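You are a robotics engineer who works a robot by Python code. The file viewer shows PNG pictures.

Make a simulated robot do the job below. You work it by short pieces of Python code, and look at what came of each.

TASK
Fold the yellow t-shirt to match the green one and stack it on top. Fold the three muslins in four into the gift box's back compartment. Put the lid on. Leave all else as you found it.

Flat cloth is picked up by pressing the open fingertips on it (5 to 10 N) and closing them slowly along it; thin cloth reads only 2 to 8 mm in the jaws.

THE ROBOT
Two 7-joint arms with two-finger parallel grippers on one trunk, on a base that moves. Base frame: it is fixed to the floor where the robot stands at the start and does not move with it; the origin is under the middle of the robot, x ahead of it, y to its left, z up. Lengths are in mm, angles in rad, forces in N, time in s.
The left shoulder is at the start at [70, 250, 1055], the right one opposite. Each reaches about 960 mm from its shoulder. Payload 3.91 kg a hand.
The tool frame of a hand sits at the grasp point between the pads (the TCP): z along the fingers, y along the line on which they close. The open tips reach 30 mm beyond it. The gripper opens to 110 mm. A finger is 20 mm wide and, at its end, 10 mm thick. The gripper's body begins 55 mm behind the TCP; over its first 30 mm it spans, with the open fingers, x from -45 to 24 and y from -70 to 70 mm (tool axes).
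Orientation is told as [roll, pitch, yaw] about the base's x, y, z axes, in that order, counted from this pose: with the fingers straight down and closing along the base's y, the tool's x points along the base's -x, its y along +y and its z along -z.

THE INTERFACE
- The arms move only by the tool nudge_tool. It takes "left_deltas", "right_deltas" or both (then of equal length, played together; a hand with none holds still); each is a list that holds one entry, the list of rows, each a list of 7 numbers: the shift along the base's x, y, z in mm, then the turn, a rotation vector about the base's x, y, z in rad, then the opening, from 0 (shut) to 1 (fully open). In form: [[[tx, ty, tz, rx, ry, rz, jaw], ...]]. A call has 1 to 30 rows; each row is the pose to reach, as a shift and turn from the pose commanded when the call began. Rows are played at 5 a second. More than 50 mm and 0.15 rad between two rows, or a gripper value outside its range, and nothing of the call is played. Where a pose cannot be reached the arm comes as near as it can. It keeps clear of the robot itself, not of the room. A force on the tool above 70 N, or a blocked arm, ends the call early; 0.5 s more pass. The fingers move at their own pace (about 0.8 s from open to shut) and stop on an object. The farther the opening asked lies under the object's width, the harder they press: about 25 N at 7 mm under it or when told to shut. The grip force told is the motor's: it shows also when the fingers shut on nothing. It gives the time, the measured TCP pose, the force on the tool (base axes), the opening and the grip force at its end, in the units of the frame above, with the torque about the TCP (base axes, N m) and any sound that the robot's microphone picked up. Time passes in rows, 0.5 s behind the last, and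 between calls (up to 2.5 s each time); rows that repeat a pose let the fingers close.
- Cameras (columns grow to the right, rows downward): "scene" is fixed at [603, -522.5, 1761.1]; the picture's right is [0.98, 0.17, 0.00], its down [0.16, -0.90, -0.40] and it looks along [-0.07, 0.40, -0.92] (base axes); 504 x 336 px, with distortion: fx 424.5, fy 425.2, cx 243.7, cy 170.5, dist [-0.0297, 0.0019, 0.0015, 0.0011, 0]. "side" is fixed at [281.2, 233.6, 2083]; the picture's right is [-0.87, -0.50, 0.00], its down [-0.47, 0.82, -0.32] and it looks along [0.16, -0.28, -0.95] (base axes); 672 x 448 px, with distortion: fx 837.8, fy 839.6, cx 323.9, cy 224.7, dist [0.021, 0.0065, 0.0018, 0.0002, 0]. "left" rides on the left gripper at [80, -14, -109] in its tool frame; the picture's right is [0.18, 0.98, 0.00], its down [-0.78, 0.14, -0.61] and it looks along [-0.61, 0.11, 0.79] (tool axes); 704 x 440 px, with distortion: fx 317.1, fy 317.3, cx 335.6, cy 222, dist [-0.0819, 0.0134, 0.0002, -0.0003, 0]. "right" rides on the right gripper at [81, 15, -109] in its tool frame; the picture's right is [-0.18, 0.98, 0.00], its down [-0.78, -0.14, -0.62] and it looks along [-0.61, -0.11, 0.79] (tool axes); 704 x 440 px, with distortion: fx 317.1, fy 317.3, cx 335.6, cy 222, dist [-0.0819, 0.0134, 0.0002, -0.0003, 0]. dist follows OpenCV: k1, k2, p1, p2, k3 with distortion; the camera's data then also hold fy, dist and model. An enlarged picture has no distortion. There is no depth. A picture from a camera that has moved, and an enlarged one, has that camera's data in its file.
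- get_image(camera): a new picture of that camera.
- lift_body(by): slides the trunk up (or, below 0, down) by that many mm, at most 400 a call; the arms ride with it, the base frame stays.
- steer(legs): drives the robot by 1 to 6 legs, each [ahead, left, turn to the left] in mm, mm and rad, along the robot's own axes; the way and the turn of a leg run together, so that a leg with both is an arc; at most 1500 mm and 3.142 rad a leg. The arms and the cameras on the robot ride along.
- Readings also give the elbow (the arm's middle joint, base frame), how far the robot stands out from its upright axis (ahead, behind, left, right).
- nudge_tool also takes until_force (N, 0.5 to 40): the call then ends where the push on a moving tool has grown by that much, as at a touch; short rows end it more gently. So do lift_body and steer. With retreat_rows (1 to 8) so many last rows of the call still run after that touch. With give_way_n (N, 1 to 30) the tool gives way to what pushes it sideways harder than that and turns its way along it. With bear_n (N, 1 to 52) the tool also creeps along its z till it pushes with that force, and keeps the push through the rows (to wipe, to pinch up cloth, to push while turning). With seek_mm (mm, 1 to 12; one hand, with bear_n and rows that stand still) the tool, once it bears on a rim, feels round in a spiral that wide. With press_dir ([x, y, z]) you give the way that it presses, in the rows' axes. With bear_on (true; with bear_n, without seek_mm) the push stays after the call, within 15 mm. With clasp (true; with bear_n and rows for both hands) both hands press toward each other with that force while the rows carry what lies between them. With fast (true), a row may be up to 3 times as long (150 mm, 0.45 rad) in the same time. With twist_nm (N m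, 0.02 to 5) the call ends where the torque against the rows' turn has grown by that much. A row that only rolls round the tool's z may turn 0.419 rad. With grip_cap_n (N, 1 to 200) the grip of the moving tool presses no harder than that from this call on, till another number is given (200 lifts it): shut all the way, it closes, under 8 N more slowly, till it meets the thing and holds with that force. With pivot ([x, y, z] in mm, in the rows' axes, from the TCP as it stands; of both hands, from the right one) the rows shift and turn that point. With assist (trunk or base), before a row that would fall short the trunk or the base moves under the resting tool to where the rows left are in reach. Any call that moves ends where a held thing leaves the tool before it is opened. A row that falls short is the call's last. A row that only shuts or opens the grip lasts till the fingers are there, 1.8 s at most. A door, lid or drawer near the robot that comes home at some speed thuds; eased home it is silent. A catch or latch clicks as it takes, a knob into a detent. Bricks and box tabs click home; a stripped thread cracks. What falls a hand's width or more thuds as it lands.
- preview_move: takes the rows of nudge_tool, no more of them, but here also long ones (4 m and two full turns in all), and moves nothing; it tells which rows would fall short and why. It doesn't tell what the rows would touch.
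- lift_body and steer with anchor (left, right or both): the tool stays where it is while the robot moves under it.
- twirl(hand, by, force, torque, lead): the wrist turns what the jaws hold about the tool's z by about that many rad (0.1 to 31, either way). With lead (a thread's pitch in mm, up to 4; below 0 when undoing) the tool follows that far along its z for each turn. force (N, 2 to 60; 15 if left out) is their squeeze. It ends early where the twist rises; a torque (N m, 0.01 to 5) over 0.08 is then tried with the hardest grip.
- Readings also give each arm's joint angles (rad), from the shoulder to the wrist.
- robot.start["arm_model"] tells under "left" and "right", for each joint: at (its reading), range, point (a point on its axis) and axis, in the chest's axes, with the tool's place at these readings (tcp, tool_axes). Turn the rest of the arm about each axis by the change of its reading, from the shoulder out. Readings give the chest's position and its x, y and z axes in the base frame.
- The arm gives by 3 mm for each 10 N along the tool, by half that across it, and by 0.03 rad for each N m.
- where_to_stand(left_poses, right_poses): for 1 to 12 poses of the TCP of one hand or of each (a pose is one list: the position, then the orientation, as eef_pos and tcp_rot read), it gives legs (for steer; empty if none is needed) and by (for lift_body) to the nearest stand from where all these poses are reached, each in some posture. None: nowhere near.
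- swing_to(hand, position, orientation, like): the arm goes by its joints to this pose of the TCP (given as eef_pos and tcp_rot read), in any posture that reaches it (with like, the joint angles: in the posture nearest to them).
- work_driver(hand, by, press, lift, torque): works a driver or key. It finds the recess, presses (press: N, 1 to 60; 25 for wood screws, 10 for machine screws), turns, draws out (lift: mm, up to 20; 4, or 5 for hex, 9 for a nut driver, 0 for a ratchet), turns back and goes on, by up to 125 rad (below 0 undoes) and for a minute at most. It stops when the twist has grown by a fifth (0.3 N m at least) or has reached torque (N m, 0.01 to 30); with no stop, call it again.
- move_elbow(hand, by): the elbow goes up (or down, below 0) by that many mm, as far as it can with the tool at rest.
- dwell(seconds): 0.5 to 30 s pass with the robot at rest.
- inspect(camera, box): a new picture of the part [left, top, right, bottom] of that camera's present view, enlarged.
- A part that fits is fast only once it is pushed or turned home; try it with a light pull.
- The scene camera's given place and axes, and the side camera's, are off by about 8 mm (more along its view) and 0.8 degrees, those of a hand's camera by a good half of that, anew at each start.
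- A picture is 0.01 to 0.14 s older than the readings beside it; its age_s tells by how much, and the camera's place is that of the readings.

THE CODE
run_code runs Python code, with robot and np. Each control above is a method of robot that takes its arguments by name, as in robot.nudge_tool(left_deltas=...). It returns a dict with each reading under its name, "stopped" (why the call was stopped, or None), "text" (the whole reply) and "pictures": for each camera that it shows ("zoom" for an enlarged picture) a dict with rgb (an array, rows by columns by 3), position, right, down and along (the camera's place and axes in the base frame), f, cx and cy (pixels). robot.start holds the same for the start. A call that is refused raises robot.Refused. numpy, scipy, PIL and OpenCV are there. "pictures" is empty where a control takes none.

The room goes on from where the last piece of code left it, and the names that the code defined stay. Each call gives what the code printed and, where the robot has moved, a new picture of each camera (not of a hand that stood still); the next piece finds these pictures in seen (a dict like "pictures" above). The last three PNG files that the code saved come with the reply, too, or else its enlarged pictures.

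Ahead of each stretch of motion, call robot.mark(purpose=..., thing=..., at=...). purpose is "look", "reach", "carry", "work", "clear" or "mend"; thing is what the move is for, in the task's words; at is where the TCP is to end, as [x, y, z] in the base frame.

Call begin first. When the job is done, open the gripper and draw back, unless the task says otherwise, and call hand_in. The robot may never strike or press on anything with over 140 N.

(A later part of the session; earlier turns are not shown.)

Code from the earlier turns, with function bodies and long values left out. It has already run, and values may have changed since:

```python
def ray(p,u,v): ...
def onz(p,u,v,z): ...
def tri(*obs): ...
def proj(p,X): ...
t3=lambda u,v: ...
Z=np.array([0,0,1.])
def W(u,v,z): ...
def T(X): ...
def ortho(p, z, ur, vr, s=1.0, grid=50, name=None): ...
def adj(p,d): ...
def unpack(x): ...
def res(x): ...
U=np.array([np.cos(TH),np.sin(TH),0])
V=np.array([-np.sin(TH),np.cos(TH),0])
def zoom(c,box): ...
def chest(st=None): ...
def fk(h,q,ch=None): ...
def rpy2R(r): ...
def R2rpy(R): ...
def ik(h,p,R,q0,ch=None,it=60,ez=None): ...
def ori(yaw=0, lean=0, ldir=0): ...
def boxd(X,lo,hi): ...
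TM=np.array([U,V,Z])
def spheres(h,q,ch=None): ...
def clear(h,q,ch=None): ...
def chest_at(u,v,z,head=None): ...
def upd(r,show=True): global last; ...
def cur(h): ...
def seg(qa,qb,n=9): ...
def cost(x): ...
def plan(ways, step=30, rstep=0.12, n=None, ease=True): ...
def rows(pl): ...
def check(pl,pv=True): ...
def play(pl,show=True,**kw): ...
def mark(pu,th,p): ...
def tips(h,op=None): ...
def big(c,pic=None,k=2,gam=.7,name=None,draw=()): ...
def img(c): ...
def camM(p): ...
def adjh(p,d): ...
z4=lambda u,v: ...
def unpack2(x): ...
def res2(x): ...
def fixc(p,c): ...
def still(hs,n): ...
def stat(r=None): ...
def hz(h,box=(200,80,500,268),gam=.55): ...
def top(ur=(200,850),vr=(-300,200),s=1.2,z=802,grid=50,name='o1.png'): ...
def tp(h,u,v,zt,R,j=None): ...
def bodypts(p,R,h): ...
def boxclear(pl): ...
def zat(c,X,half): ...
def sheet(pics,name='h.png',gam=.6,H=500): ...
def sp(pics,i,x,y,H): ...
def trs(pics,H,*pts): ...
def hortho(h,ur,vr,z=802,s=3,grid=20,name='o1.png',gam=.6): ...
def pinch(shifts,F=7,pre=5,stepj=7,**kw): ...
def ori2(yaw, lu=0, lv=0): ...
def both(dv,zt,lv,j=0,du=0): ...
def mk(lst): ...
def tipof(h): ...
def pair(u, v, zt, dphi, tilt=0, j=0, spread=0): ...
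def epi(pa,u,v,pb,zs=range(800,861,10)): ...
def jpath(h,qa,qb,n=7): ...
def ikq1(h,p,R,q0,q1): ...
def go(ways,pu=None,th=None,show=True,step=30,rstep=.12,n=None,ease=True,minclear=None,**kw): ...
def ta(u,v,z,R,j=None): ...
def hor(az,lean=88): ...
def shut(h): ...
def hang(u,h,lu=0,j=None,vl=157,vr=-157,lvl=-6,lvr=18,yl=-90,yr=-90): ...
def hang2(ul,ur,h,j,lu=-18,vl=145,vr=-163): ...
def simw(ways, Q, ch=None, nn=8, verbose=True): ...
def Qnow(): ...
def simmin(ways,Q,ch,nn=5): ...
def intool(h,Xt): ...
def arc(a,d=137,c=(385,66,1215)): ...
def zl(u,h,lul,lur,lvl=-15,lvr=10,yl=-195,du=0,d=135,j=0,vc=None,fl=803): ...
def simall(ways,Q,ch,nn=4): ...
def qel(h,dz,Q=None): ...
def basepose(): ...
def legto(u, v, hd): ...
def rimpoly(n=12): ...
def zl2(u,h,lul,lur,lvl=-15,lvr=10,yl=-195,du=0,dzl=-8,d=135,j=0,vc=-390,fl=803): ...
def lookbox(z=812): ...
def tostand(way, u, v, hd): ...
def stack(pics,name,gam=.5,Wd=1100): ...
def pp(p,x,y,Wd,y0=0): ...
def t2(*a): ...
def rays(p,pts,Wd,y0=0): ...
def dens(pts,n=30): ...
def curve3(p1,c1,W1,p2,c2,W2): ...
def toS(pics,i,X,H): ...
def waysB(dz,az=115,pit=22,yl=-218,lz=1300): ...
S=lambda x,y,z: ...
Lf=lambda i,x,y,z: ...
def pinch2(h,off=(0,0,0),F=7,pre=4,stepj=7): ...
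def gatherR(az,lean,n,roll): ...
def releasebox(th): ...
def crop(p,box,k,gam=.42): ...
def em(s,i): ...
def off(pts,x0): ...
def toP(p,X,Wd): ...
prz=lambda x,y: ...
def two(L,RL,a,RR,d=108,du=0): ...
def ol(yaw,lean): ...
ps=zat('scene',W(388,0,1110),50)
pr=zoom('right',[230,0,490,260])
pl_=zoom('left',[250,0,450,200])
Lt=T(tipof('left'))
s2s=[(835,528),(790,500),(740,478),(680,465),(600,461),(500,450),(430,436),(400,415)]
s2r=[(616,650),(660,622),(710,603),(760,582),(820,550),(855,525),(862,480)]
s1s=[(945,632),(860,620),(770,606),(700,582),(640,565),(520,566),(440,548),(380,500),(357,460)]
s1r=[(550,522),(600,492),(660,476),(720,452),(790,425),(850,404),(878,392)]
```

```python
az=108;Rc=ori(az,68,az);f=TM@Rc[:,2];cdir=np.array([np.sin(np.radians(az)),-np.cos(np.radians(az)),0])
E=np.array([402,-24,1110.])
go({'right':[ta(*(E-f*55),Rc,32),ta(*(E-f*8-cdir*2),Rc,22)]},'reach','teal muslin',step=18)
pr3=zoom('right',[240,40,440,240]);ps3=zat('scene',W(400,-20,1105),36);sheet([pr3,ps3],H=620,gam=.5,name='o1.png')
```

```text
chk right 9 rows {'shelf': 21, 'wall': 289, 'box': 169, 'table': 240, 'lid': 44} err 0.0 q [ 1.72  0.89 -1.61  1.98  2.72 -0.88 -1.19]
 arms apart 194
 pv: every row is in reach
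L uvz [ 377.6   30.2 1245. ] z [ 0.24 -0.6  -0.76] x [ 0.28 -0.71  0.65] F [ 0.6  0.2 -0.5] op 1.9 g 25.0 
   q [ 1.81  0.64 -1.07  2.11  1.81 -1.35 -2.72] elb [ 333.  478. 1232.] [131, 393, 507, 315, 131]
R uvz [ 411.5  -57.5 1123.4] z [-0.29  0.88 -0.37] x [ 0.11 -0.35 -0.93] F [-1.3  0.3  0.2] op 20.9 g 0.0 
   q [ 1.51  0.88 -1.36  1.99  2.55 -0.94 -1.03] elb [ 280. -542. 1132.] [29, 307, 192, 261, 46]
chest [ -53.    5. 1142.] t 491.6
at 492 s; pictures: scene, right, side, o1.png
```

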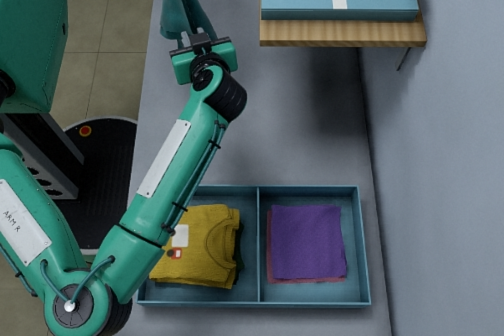

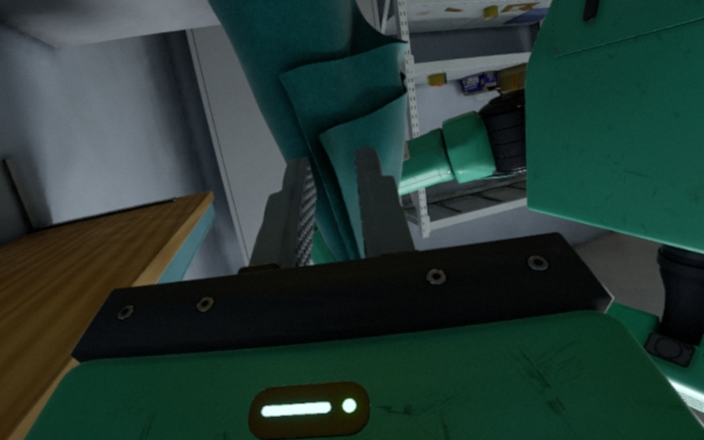

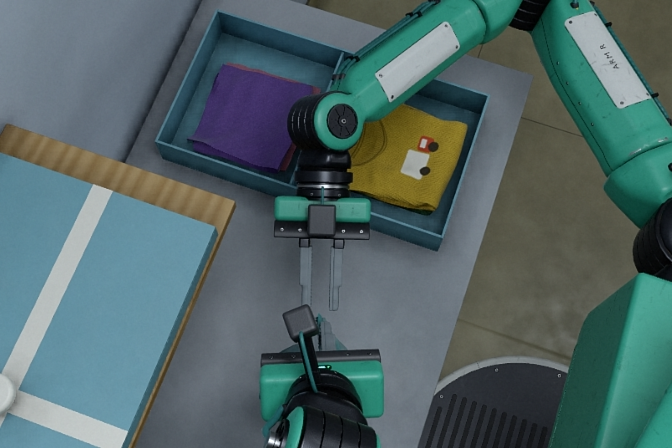

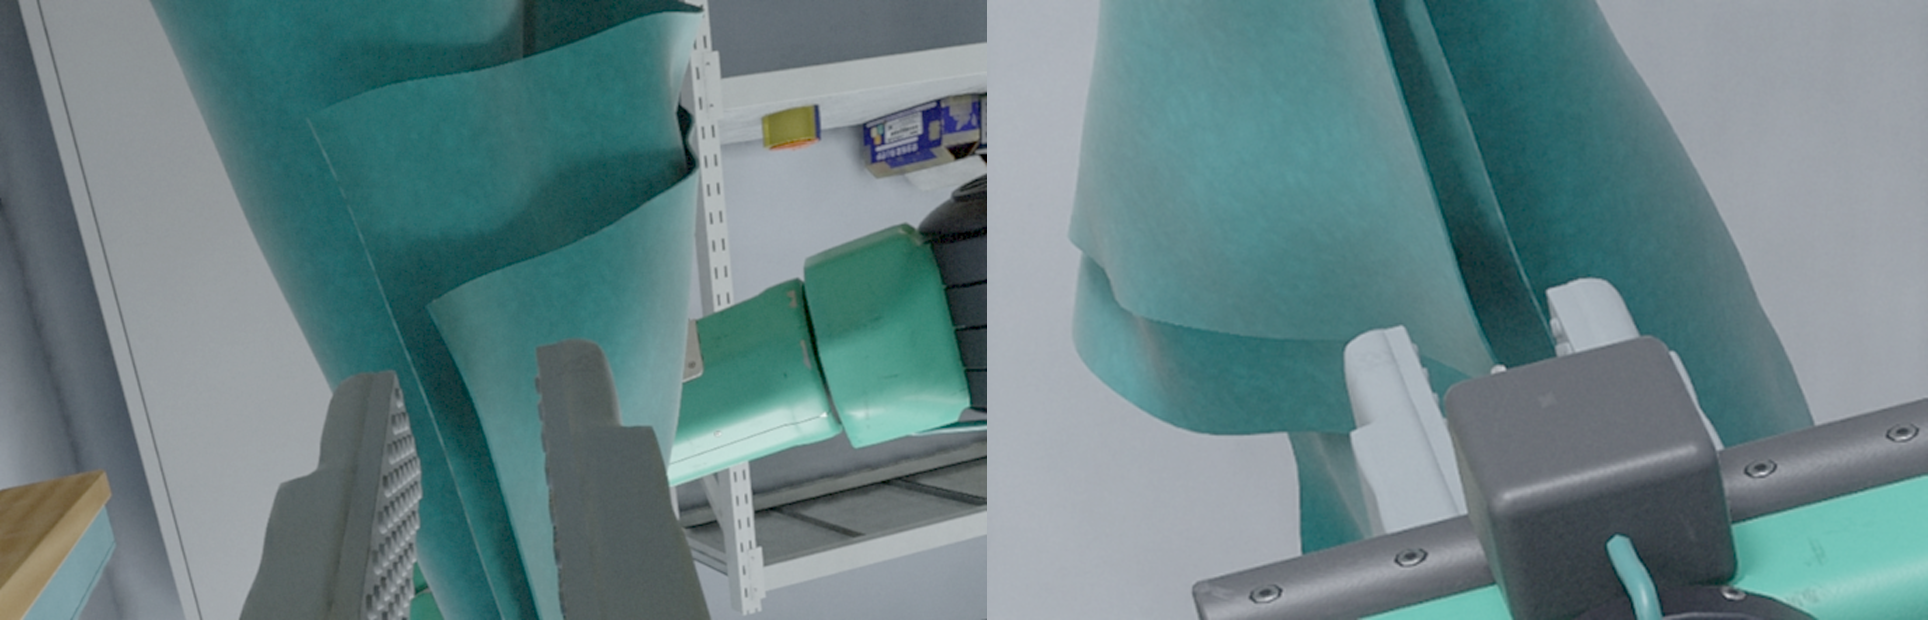

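```python
print(intool('right',(402,-24,1110)),intool('right',(406,-8,1108)),intool('right',(406,-28,1094)))
go({'right':[ta(*(E+f*2-cdir*2.5),Rc,17),ta(*(E+f*12-cdir*3),Rc,17)]},'reach','teal muslin',step=9,show=False)
shut('right')
pr3=zoom('right',[260,60,420,220]);ps3=zat('scene',W(400,-15,1115),30);sd=zat('side',W(400,-15,1110),40);sheet([pr3,ps3],H=620,gam=.5,name='o1.png');sheet([sd],H=620,gam=.5,name='o2.png')
```

```text
[-0.4 -1.3 37.3] [ -3.6 -10.1  51. ] [16.4 -3.9 38.5]
 chk right 3 rows {'shelf': 30, 'wall': 306, 'box': 190, 'table': 256, 'lid': 42} err 0.0 q [ 1.51  0.85 -1.38  2.    2.52 -0.9  -1.01]
 arms apart 184
 pv: every row is in reach
L uvz [ 377.6   30.3 1245. ] z [ 0.24 -0.6  -0.76] x [ 0.28 -0.71  0.65] F [ 0.5 -0.1 -0.2] op 1.9 g 25.0 
   q [ 1.81  0.64 -1.07  2.12  1.8  -1.35 -2.72] elb [ 334.  479. 1234.] [131, 394, 507, 317, 131]
R uvz [ 403.8  -40.8 1117.2] z [-0.28  0.88 -0.38] x [ 0.12 -0.36 -0.93] F [-1.4  0.7  0.4] op 1.5 g 24.9 
   q [ 1.52  0.86 -1.38  2.02  2.52 -0.89 -1.01] elb [ 288. -535. 1136.] [38, 315, 195, 259, 46]
chest [ -53.    5. 1146.] t 493.7
at 494 s; pictures: scene, right, side, o1.png, o2.png
```

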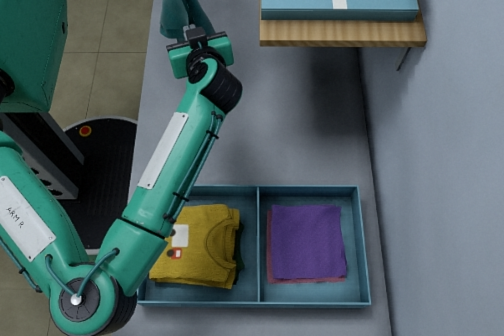

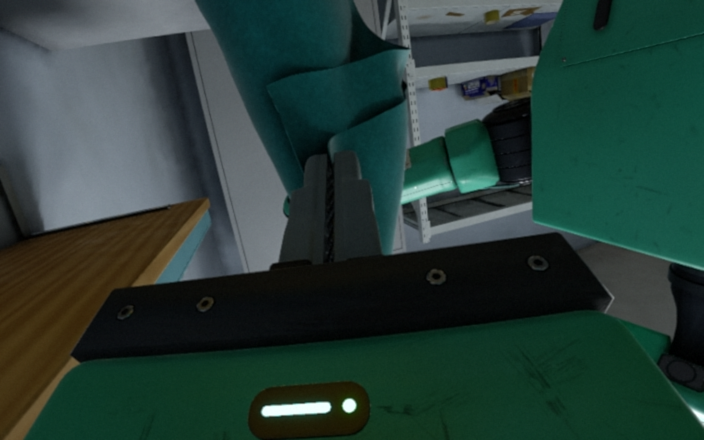

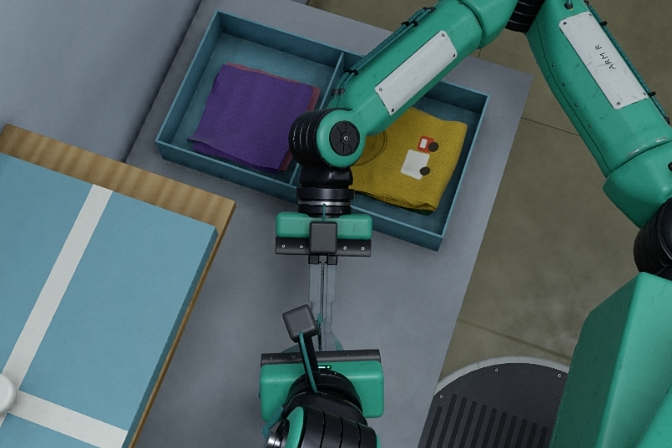

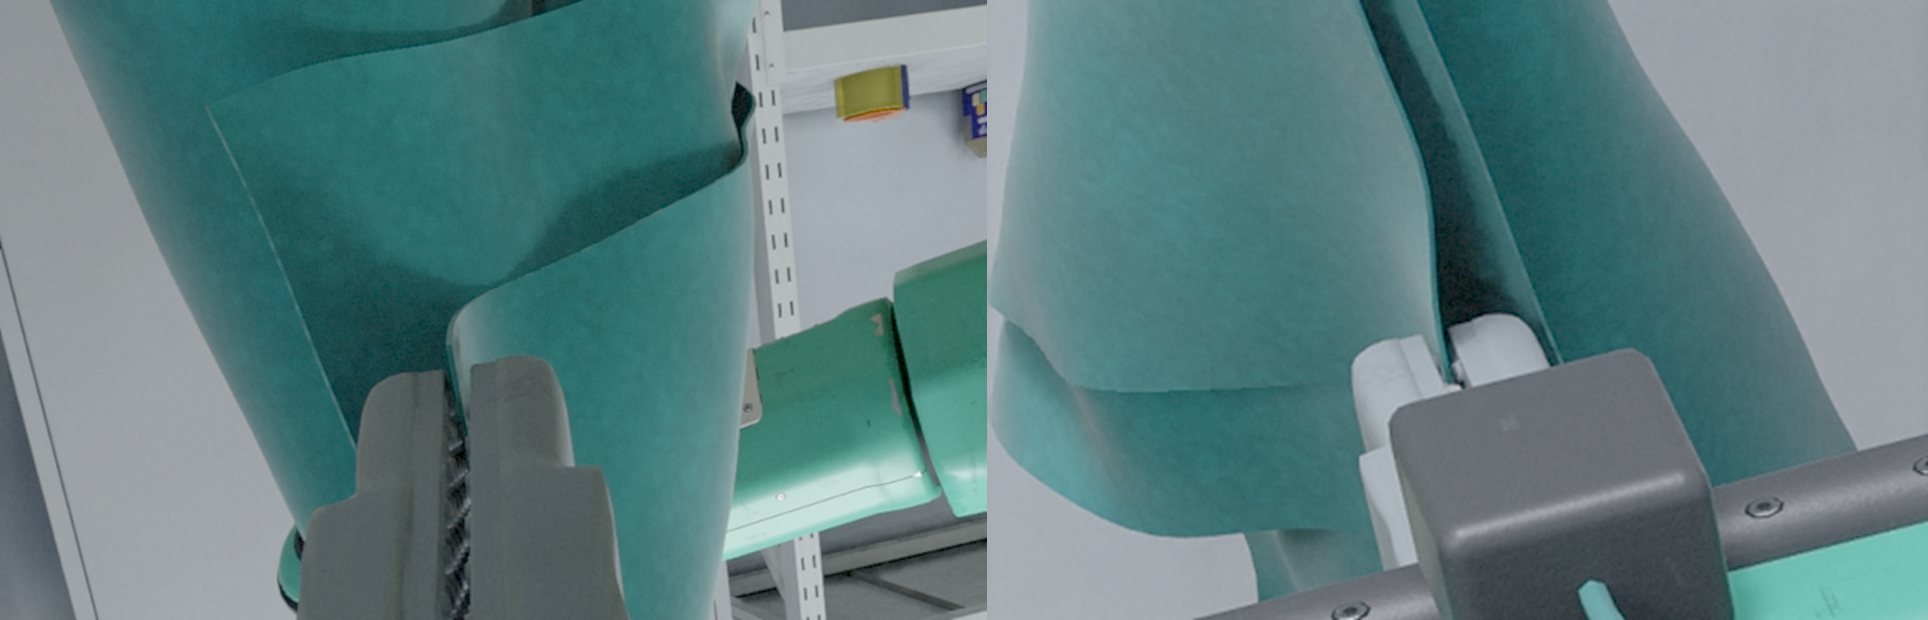

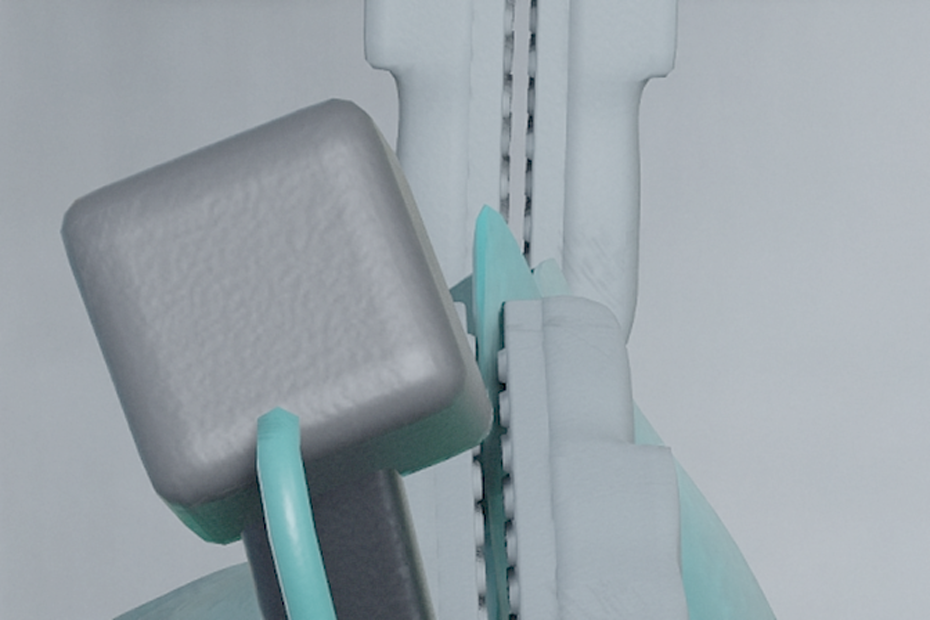

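```python
Lt=T(tipof('left'));Rt=T(tipof('right'));print(Lt,Rt,np.linalg.norm(Lt-Rt))
ways=mk([two((365,95,1218),ol(-228,30),38,ori(96,58,96),115,du=5),
 two((325,195,1200),ori2(-200,4,-17),68,ori(90,42,90),114),
 two((290,255,1155),ori2(-183,2,-15),85,ori(90,32,90),114),
 two((335,262,1070),ori2(-180,6,-14),90,ori2(90,6,30),114),
 two((385,245,985),ori2(-180,10,-14),90,ori2(90,10,30),114),
 two((420,175,893),ori2(-180,10,-12),91,ori2(90,12,30),114,du=4),
 two((450,98,808),ori2(-180,6,-10),92,ori2(90,14,30),114,du=10)])
w1={h:ways[h][:3] for h in ways}
pl=plan(w1,step=24);t=check(pl);print(max(np.linalg.norm(a[0]+30*a[1][:,2]-b[0]-30*b[1][:,2]) for a,b in zip(pl['left'],pl['right'])))
if 'every' in t: mark('mend','teal muslin',pl['left'][-1][0]);play(pl)
sheet([zoom('left',[180,20,540,250]),zoom('right',[200,0,500,260])],H=580,gam=.5,name='o1.png')
```

```text
[ 384.92   12.36 1222.09] [ 395.23  -14.36 1105.91] 119.6610073505714
 chk left 14 rows {'shelf': 137, 'wall': 394, 'box': 511, 'table': 318, 'lid': 134} err 0.0 q [ 1.92  1.21 -1.18  2.3   2.23 -1.73 -1.93]
 chk right 14 rows {'shelf': 40, 'wall': 320, 'box': 202, 'table': 263, 'lid': 47} err 0.0 q [ 2.29  0.29 -1.69  2.07  2.16 -0.8   0.13]
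 arms apart 84
 pv: every row is in reach
118.03968595843652
L uvz [ 288.7  262.8 1184.7] z [ 0.03 -0.25 -0.97] x [ 1.   -0.04  0.04] F [ 1.   0.  -0.3] op 1.9 g 25.0 
   q [ 1.92  1.2  -1.17  2.3   2.24 -1.74 -1.92] elb [ 163.  622. 1206.] [176, 428, 567, 325, 160]
R uvz [ 290.5  125.7 1170.5] z [-0.01  0.53 -0.85] x [ 0.   -0.85 -0.53] F [-0.6  0.3  0.3] op 1.5 g 24.7 
   q [ 2.3   0.29 -1.69  2.07  2.19 -0.79  0.11] elb [ 303. -340. 1402.] [176, 448, 314, 330, 173]
chest [ -54.    7. 1143.] t 498.0
at 498 s; pictures: scene, right, left, side, o1.png
```

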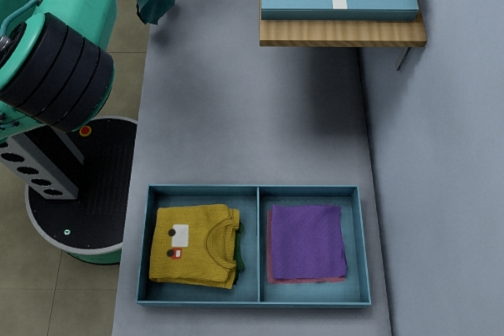

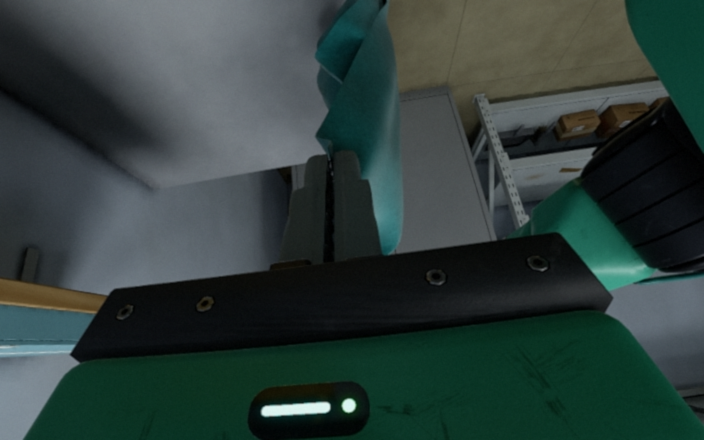

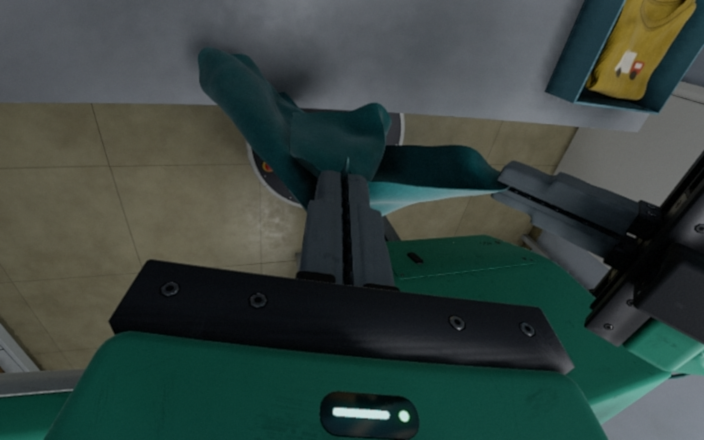

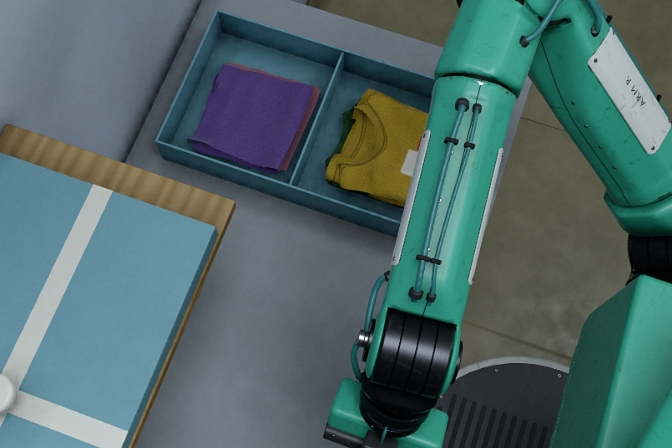

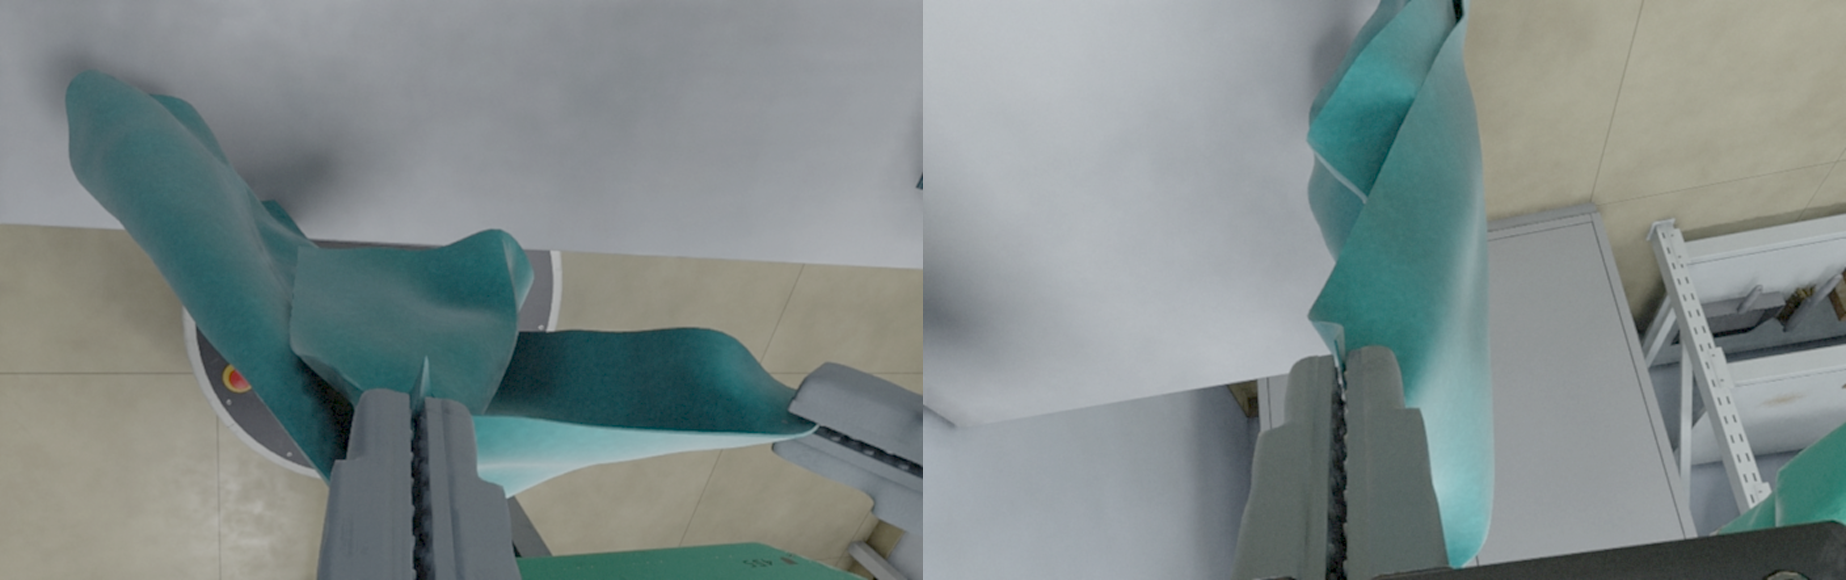

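```python
ways2=mk([two((365,258,1075),ori2(-180,16,-14),90,ori2(90,12,30),114),
 two((438,250,985),ori2(-180,24,-14),90,ori2(90,18,30),114),
 two((448,178,895),ori2(-180,17,-12),91,ori2(90,16,30),114,du=4),
 two((452,98,808),ori2(-180,6,-10),92,ori2(90,14,30),114,du=10)])
pl=plan(ways2,step=20);t=check(pl);boxclear(pl)
```

```text
chk left 26 rows {'shelf': 43, 'wall': 273, 'box': 299, 'table': 78, 'lid': 53} err 0.0 q [ 1.33  0.68 -1.61  2.    1.25 -1.28 -1.78]
 chk right 26 rows {'shelf': 68, 'wall': 310, 'box': 68, 'table': 63, 'lid': 82} err 0.0 q [ 1.91  0.4  -2.42  2.03  0.92 -0.32  0.48]
 arms apart 68
 pv: every row is in reach
 body left box 294.1 table 74.1
 body right box 73.4 table 54.7
at 500 s; pictures: scene, side
```

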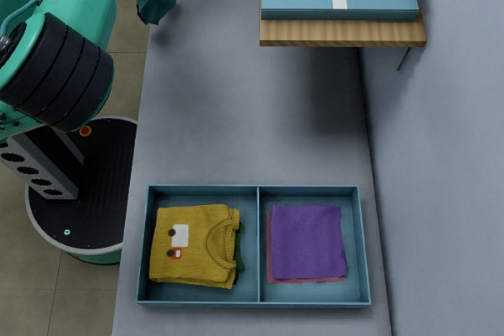

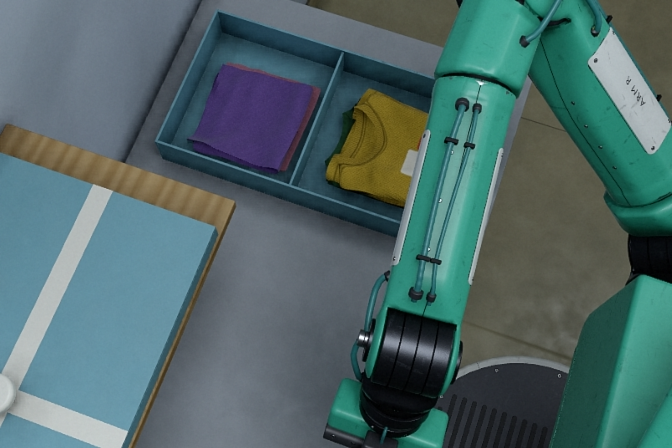

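```python
mark('mend','teal muslin',pl['left'][-1][0]);play(pl)
hortho('left',(340,520),(-60,300),802.5,2.6,20,'o1.png',gam=.4);a=zoom('left',[0,60,600,320]);stack([a],'o2.png',gam=.4,Wd=1600);c=zat('scene',W(430,140,805),50);stack([c],'o3.png',gam=.5,Wd=1100)
```

```text
L uvz [448.2 102.5 838.6] z [ 0.11 -0.18 -0.98] x [0.99 0.01 0.11] F [1.1 0.2 4.3] op 1.9 g 25.3 
   q [ 1.33  0.68 -1.62  2.02  1.24 -1.28 -1.77] elb [ 328.  491. 1067.] [114, 277, 299, 80, 135]
R uvz [453.7 -31.  838. ] z [ 0.24  0.49 -0.84] x [ 0.06 -0.87 -0.49] F [-0.5  0.7  2.7] op 1.5 g 24.6 
   q [ 1.77  0.52 -2.24  2.05  1.02 -0.48  0.27] elb [ 362. -431. 1204.] [140, 315, 69, 66, 175]
chest [ -53.    6. 1144.] t 505.3
at 505 s; pictures: scene, right, left, side, o1.png, o2.png, o3.png
```

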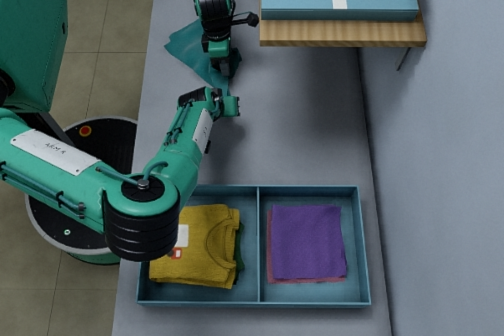

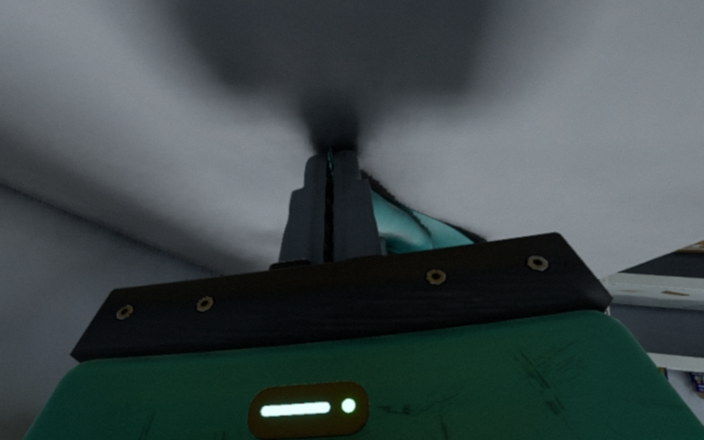

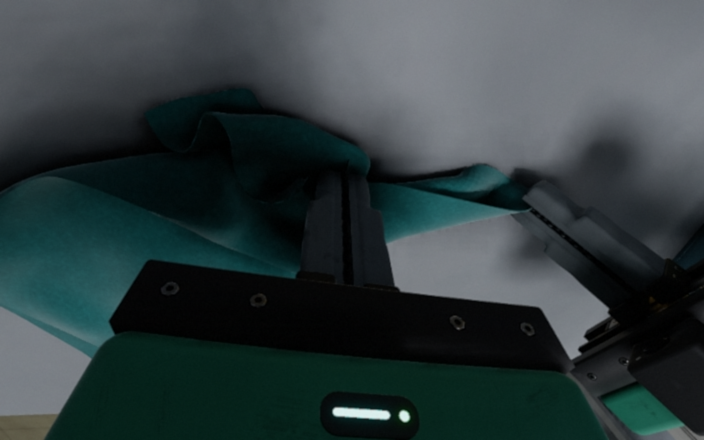

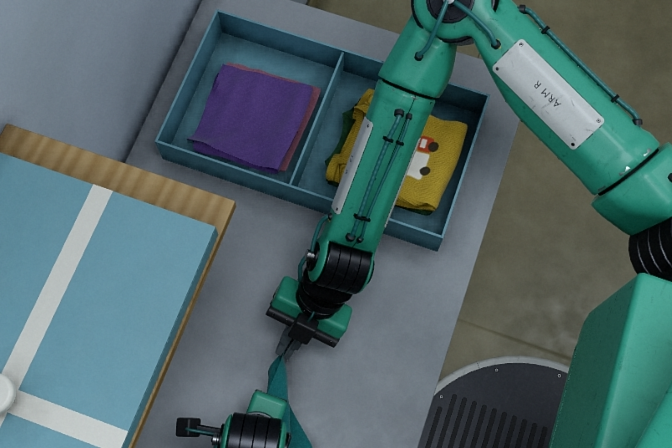

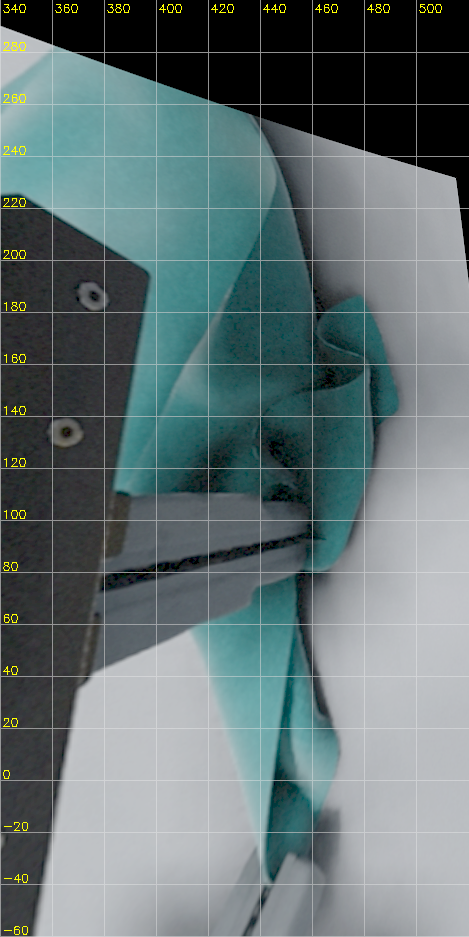

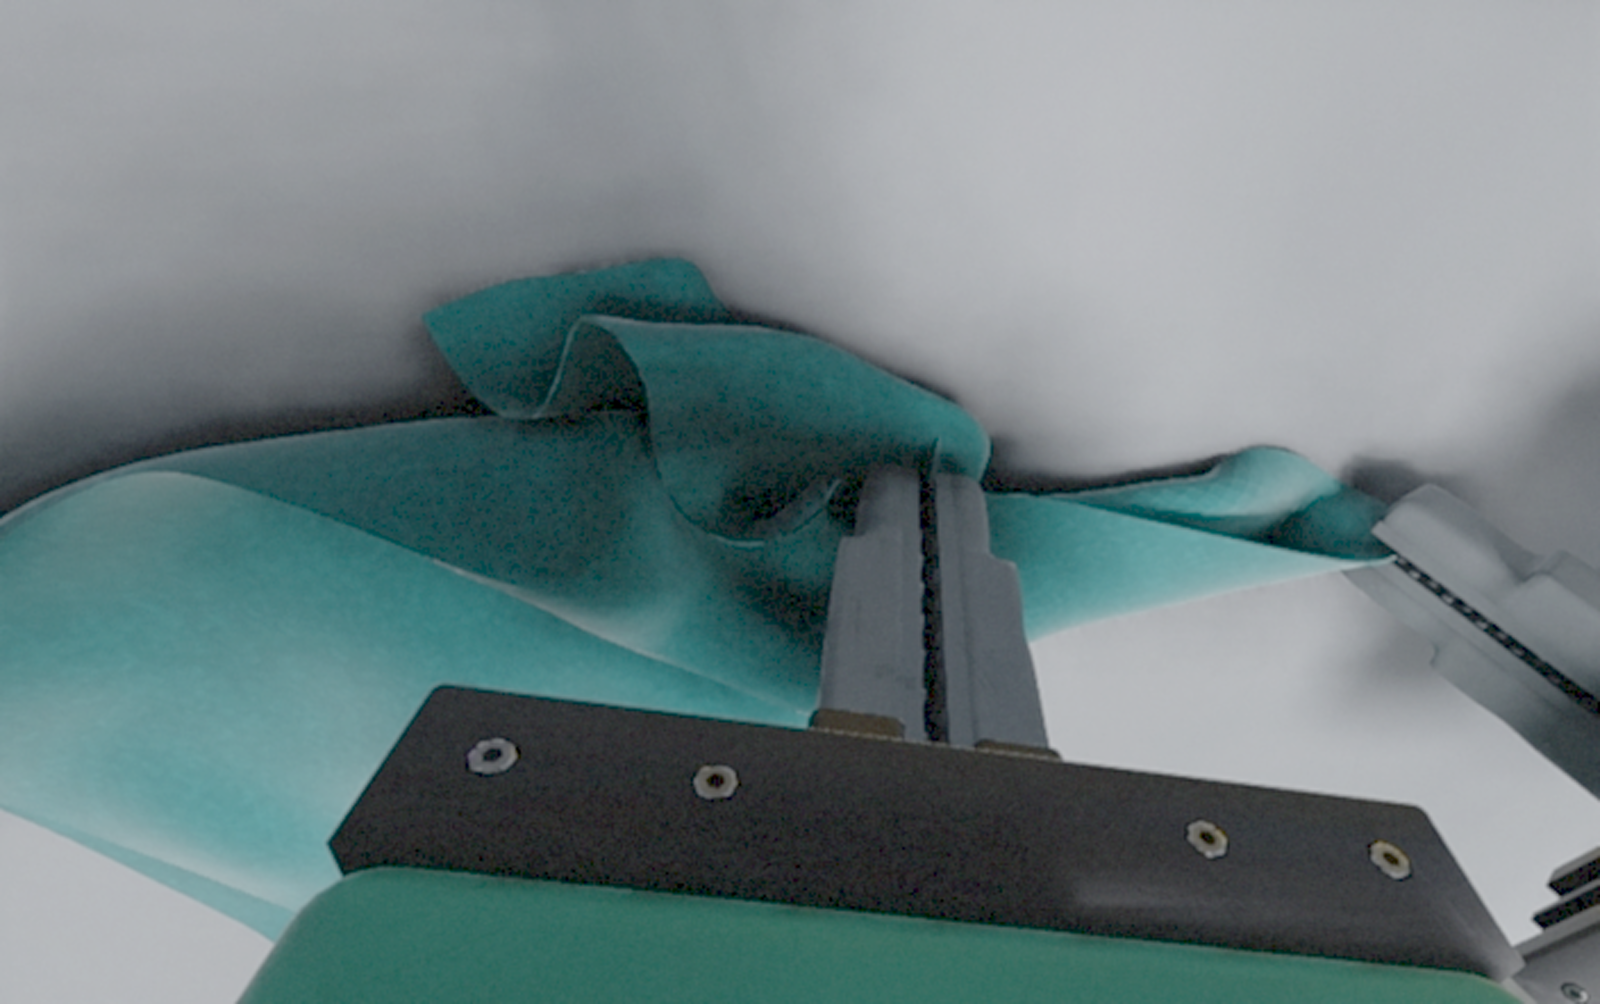

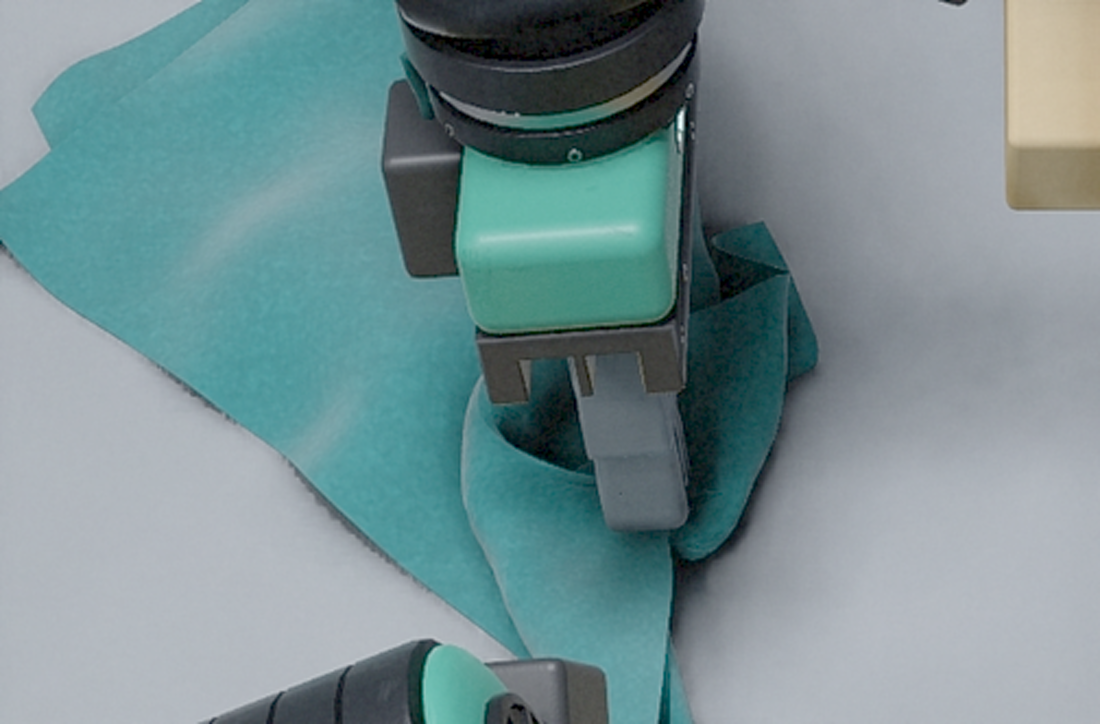

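```python
pL,RL=cur('left')
pl=plan({'left':[(pL+Z*12,RL,26),ta(458,125,835,ori2(-180,5,-5),26),ta(474,165,828,ori2(-180,3,0),22)]},step=14)
pl['left']=[(pL+Z*3,RL,0),(pL+Z*4,RL,16),(pL+Z*5,RL,24)]+[(p+Z*max(0,5-2*i),R,max(j,22)) for i,(p,R,j) in enumerate(pl['left'])]
t=check(pl);mark('mend','teal muslin',pl['left'][-1][0]);play(pl)
hortho('left',(380,540),(-40,300),802.5,2.8,20,'o1.png',gam=.4);a=zoom('left',[100,40,600,300]);stack([a],'o2.png',gam=.4,Wd=1500);c=zat('scene',W(450,120,805),42);stack([c],'o3.png',gam=.5,Wd=1100)
```

```text
chk left 10 rows {'shelf': 74, 'wall': 243, 'box': 299, 'table': 82, 'lid': 96} err 0.0 q [ 1.42  0.72 -1.64  1.94  1.35 -1.43 -1.9 ]
 arms apart 68
 pv: every row is in reach
L uvz [472.5 164.6 856.7] z [ 0.05  0.   -1.  ] x [ 1.   -0.01  0.05] F [ 1.1 -0.1 -0.2] op 23.2 g 0.2 
   q [ 1.43  0.72 -1.65  1.95  1.35 -1.44 -1.9 ] elb [ 323.  505. 1096.] [75, 245, 349, 112, 97]
R uvz [453.7 -31.2 838. ] z [ 0.24  0.49 -0.84] x [ 0.06 -0.87 -0.49] F [-0.2  0.4  2.1] op 1.5 g 24.8 
   q [ 1.78  0.52 -2.24  2.05  1.02 -0.48  0.27] elb [ 362. -431. 1204.] [140, 315, 68, 65, 176]
chest [ -53.    6. 1142.] t 507.7
at 508 s; pictures: scene, left, side, o1.png, o2.png, o3.png
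```

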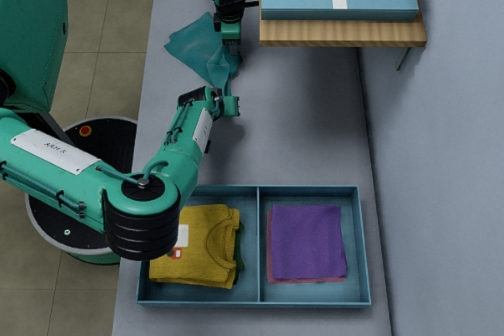

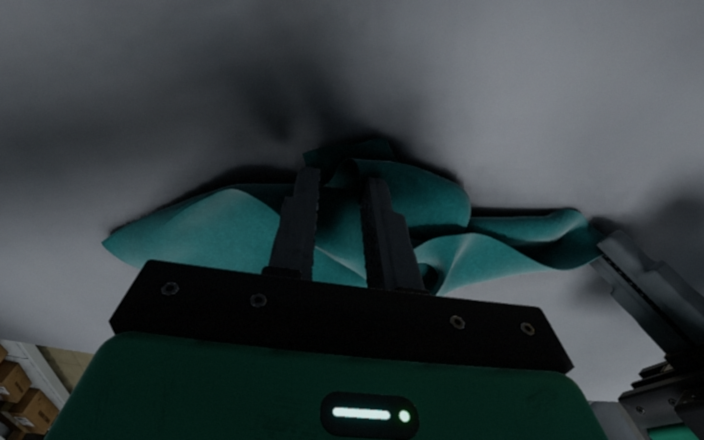

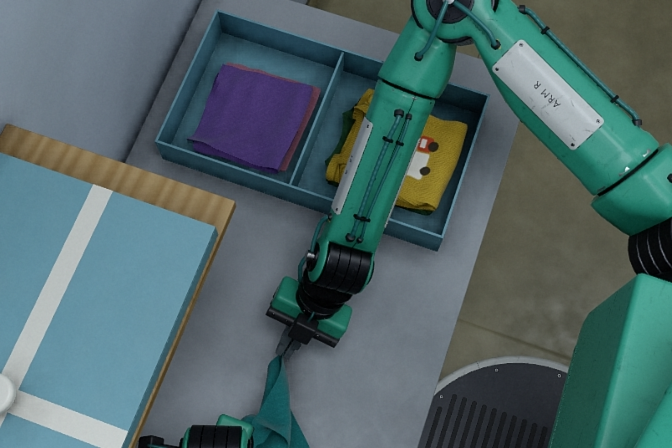

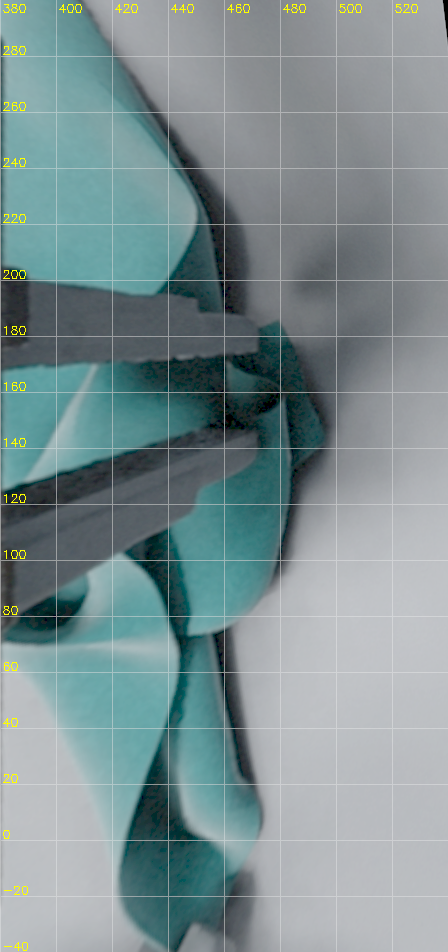

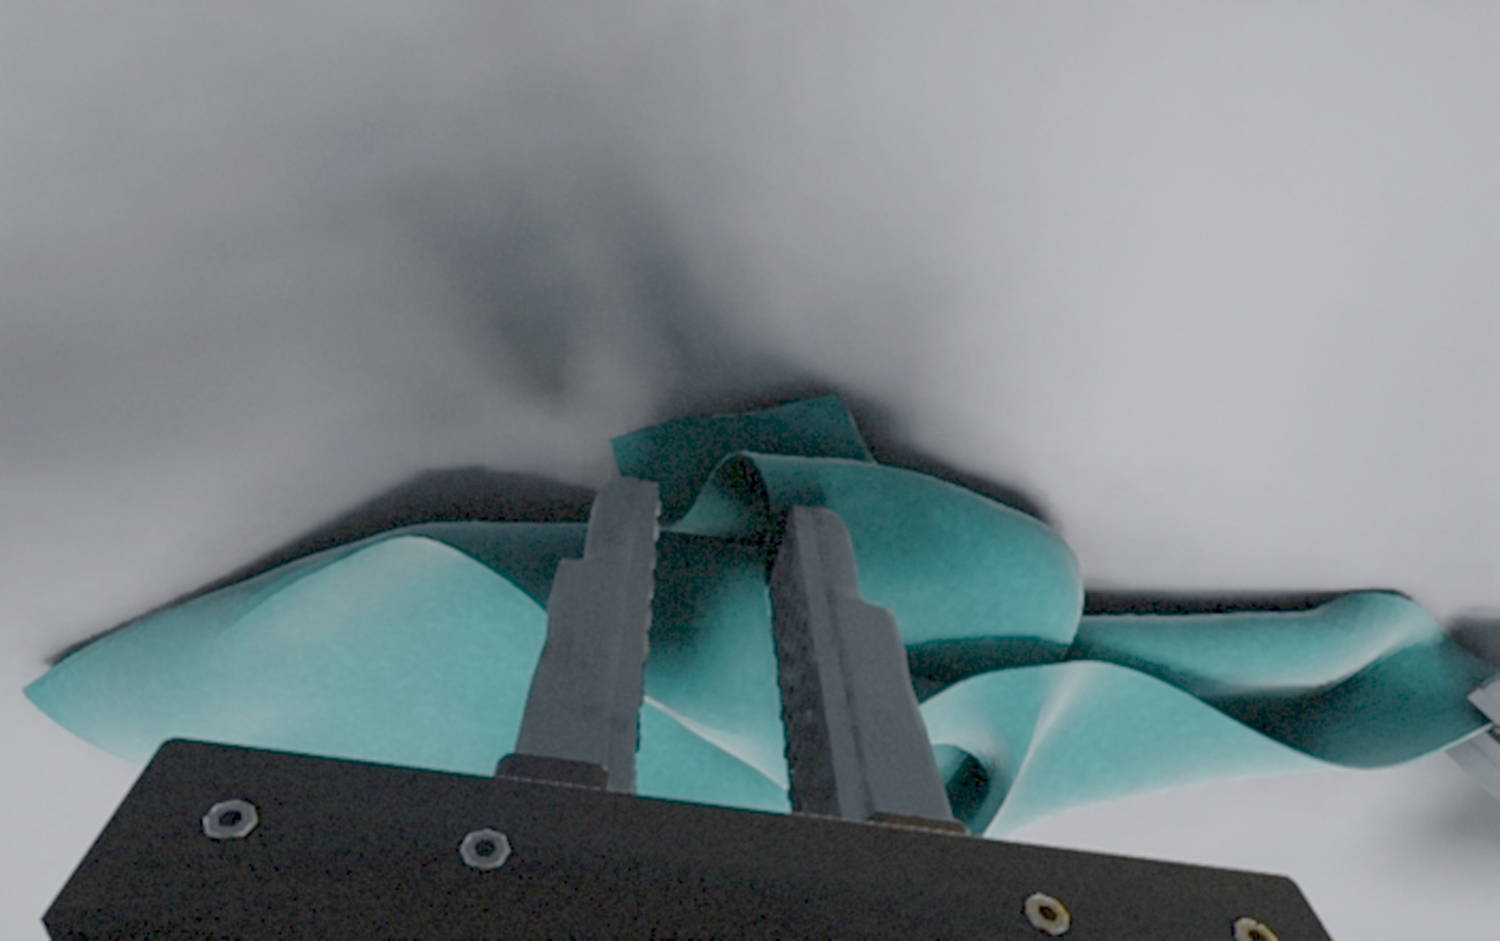

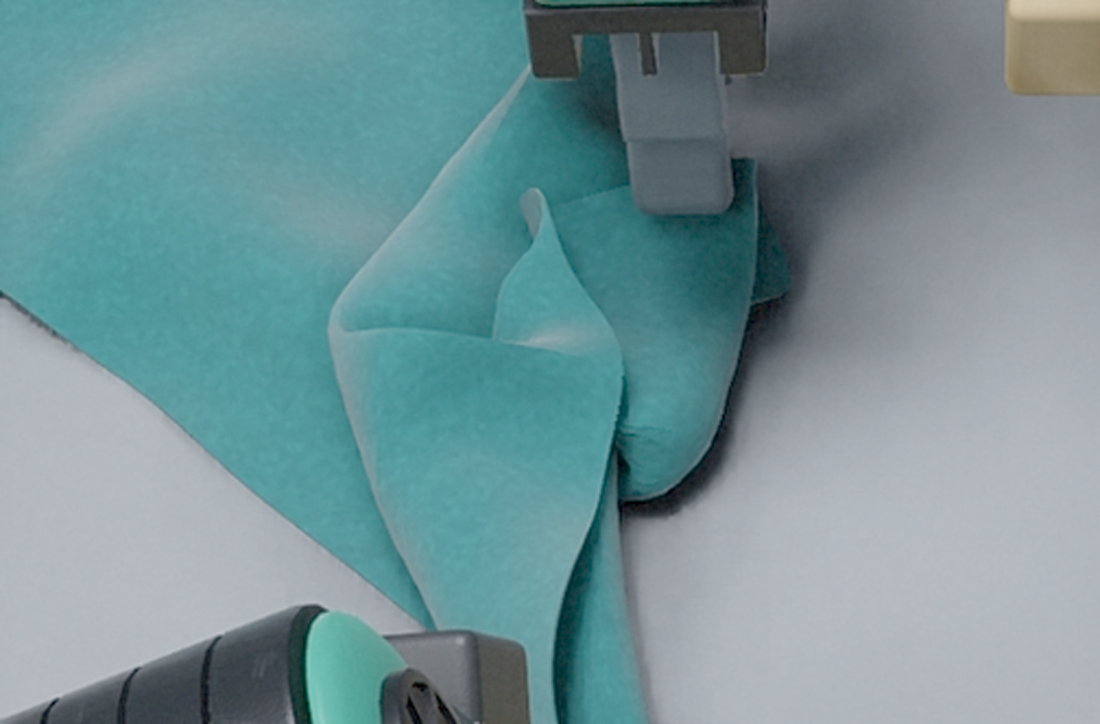

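```python
RL1=ori2(-180,0,0)
mark('reach','teal muslin',ta(477,170,802,RL1)[0])
play({'left':[ta(476,168,820,RL1,26),ta(477,170,812,RL1,26),ta(477,170,807,RL1,26)]},show=False)
pinch({'left':U*0},F=6,pre=3,stepj=7)
p_,R_=cur('left');play({'left':[(p_+Z*2,R_,0),(p_+Z*6,R_,0),(p_+Z*18+V*8-U*5,R_,0)]})
a=zoom('left',[200,80,560,280]);c=zat('scene',W(465,150,815),30);sheet([a,c],H=560,gam=.4,name='o1.png')
```

```text
L uvz [477.2 169.4 832.6] z [ 0. -0. -1.] x [1. 0. 0.] F [ 0.8 -1.4  6.2] op 0.0 g 19.7 
   q [ 1.39  0.72 -1.66  1.9   1.36 -1.42 -1.94] elb [ 322.  503. 1084.] [89, 236, 350, 90, 113]
R uvz [453.5 -31.3 837.9] z [ 0.24  0.49 -0.84] x [ 0.06 -0.87 -0.49] F [-0.2  0.5  2.2] op 1.5 g 25.4 
   q [ 1.78  0.52 -2.24  2.05  1.02 -0.48  0.27] elb [ 362. -431. 1204.] [140, 315, 68, 66, 176]
chest [ -54.    6. 1143.] t 511.5
L uvz [472.  179.  848.5] z [ 0.  0. -1.] x [1. 0. 0.] F [ 0.6  0.4 -0.3] op 0.0 g 19.4 
   q [ 1.41  0.75 -1.64  1.93  1.38 -1.44 -1.94] elb [ 316.  512. 1092.] [78, 241, 362, 105, 101]
R uvz [453.5 -31.1 838. ] z [ 0.24  0.49 -0.84] x [ 0.06 -0.87 -0.49] F [-0.8  0.1  2. ] op 1.5 g 24.5 
   q [ 1.78  0.52 -2.24  2.05  1.02 -0.48  0.27] elb [ 362. -431. 1204.] [140, 315, 69, 66, 175]
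chest [ -53.    6. 1143.] t 512.5
at 513 s; pictures: scene, left, side, o1.png
```

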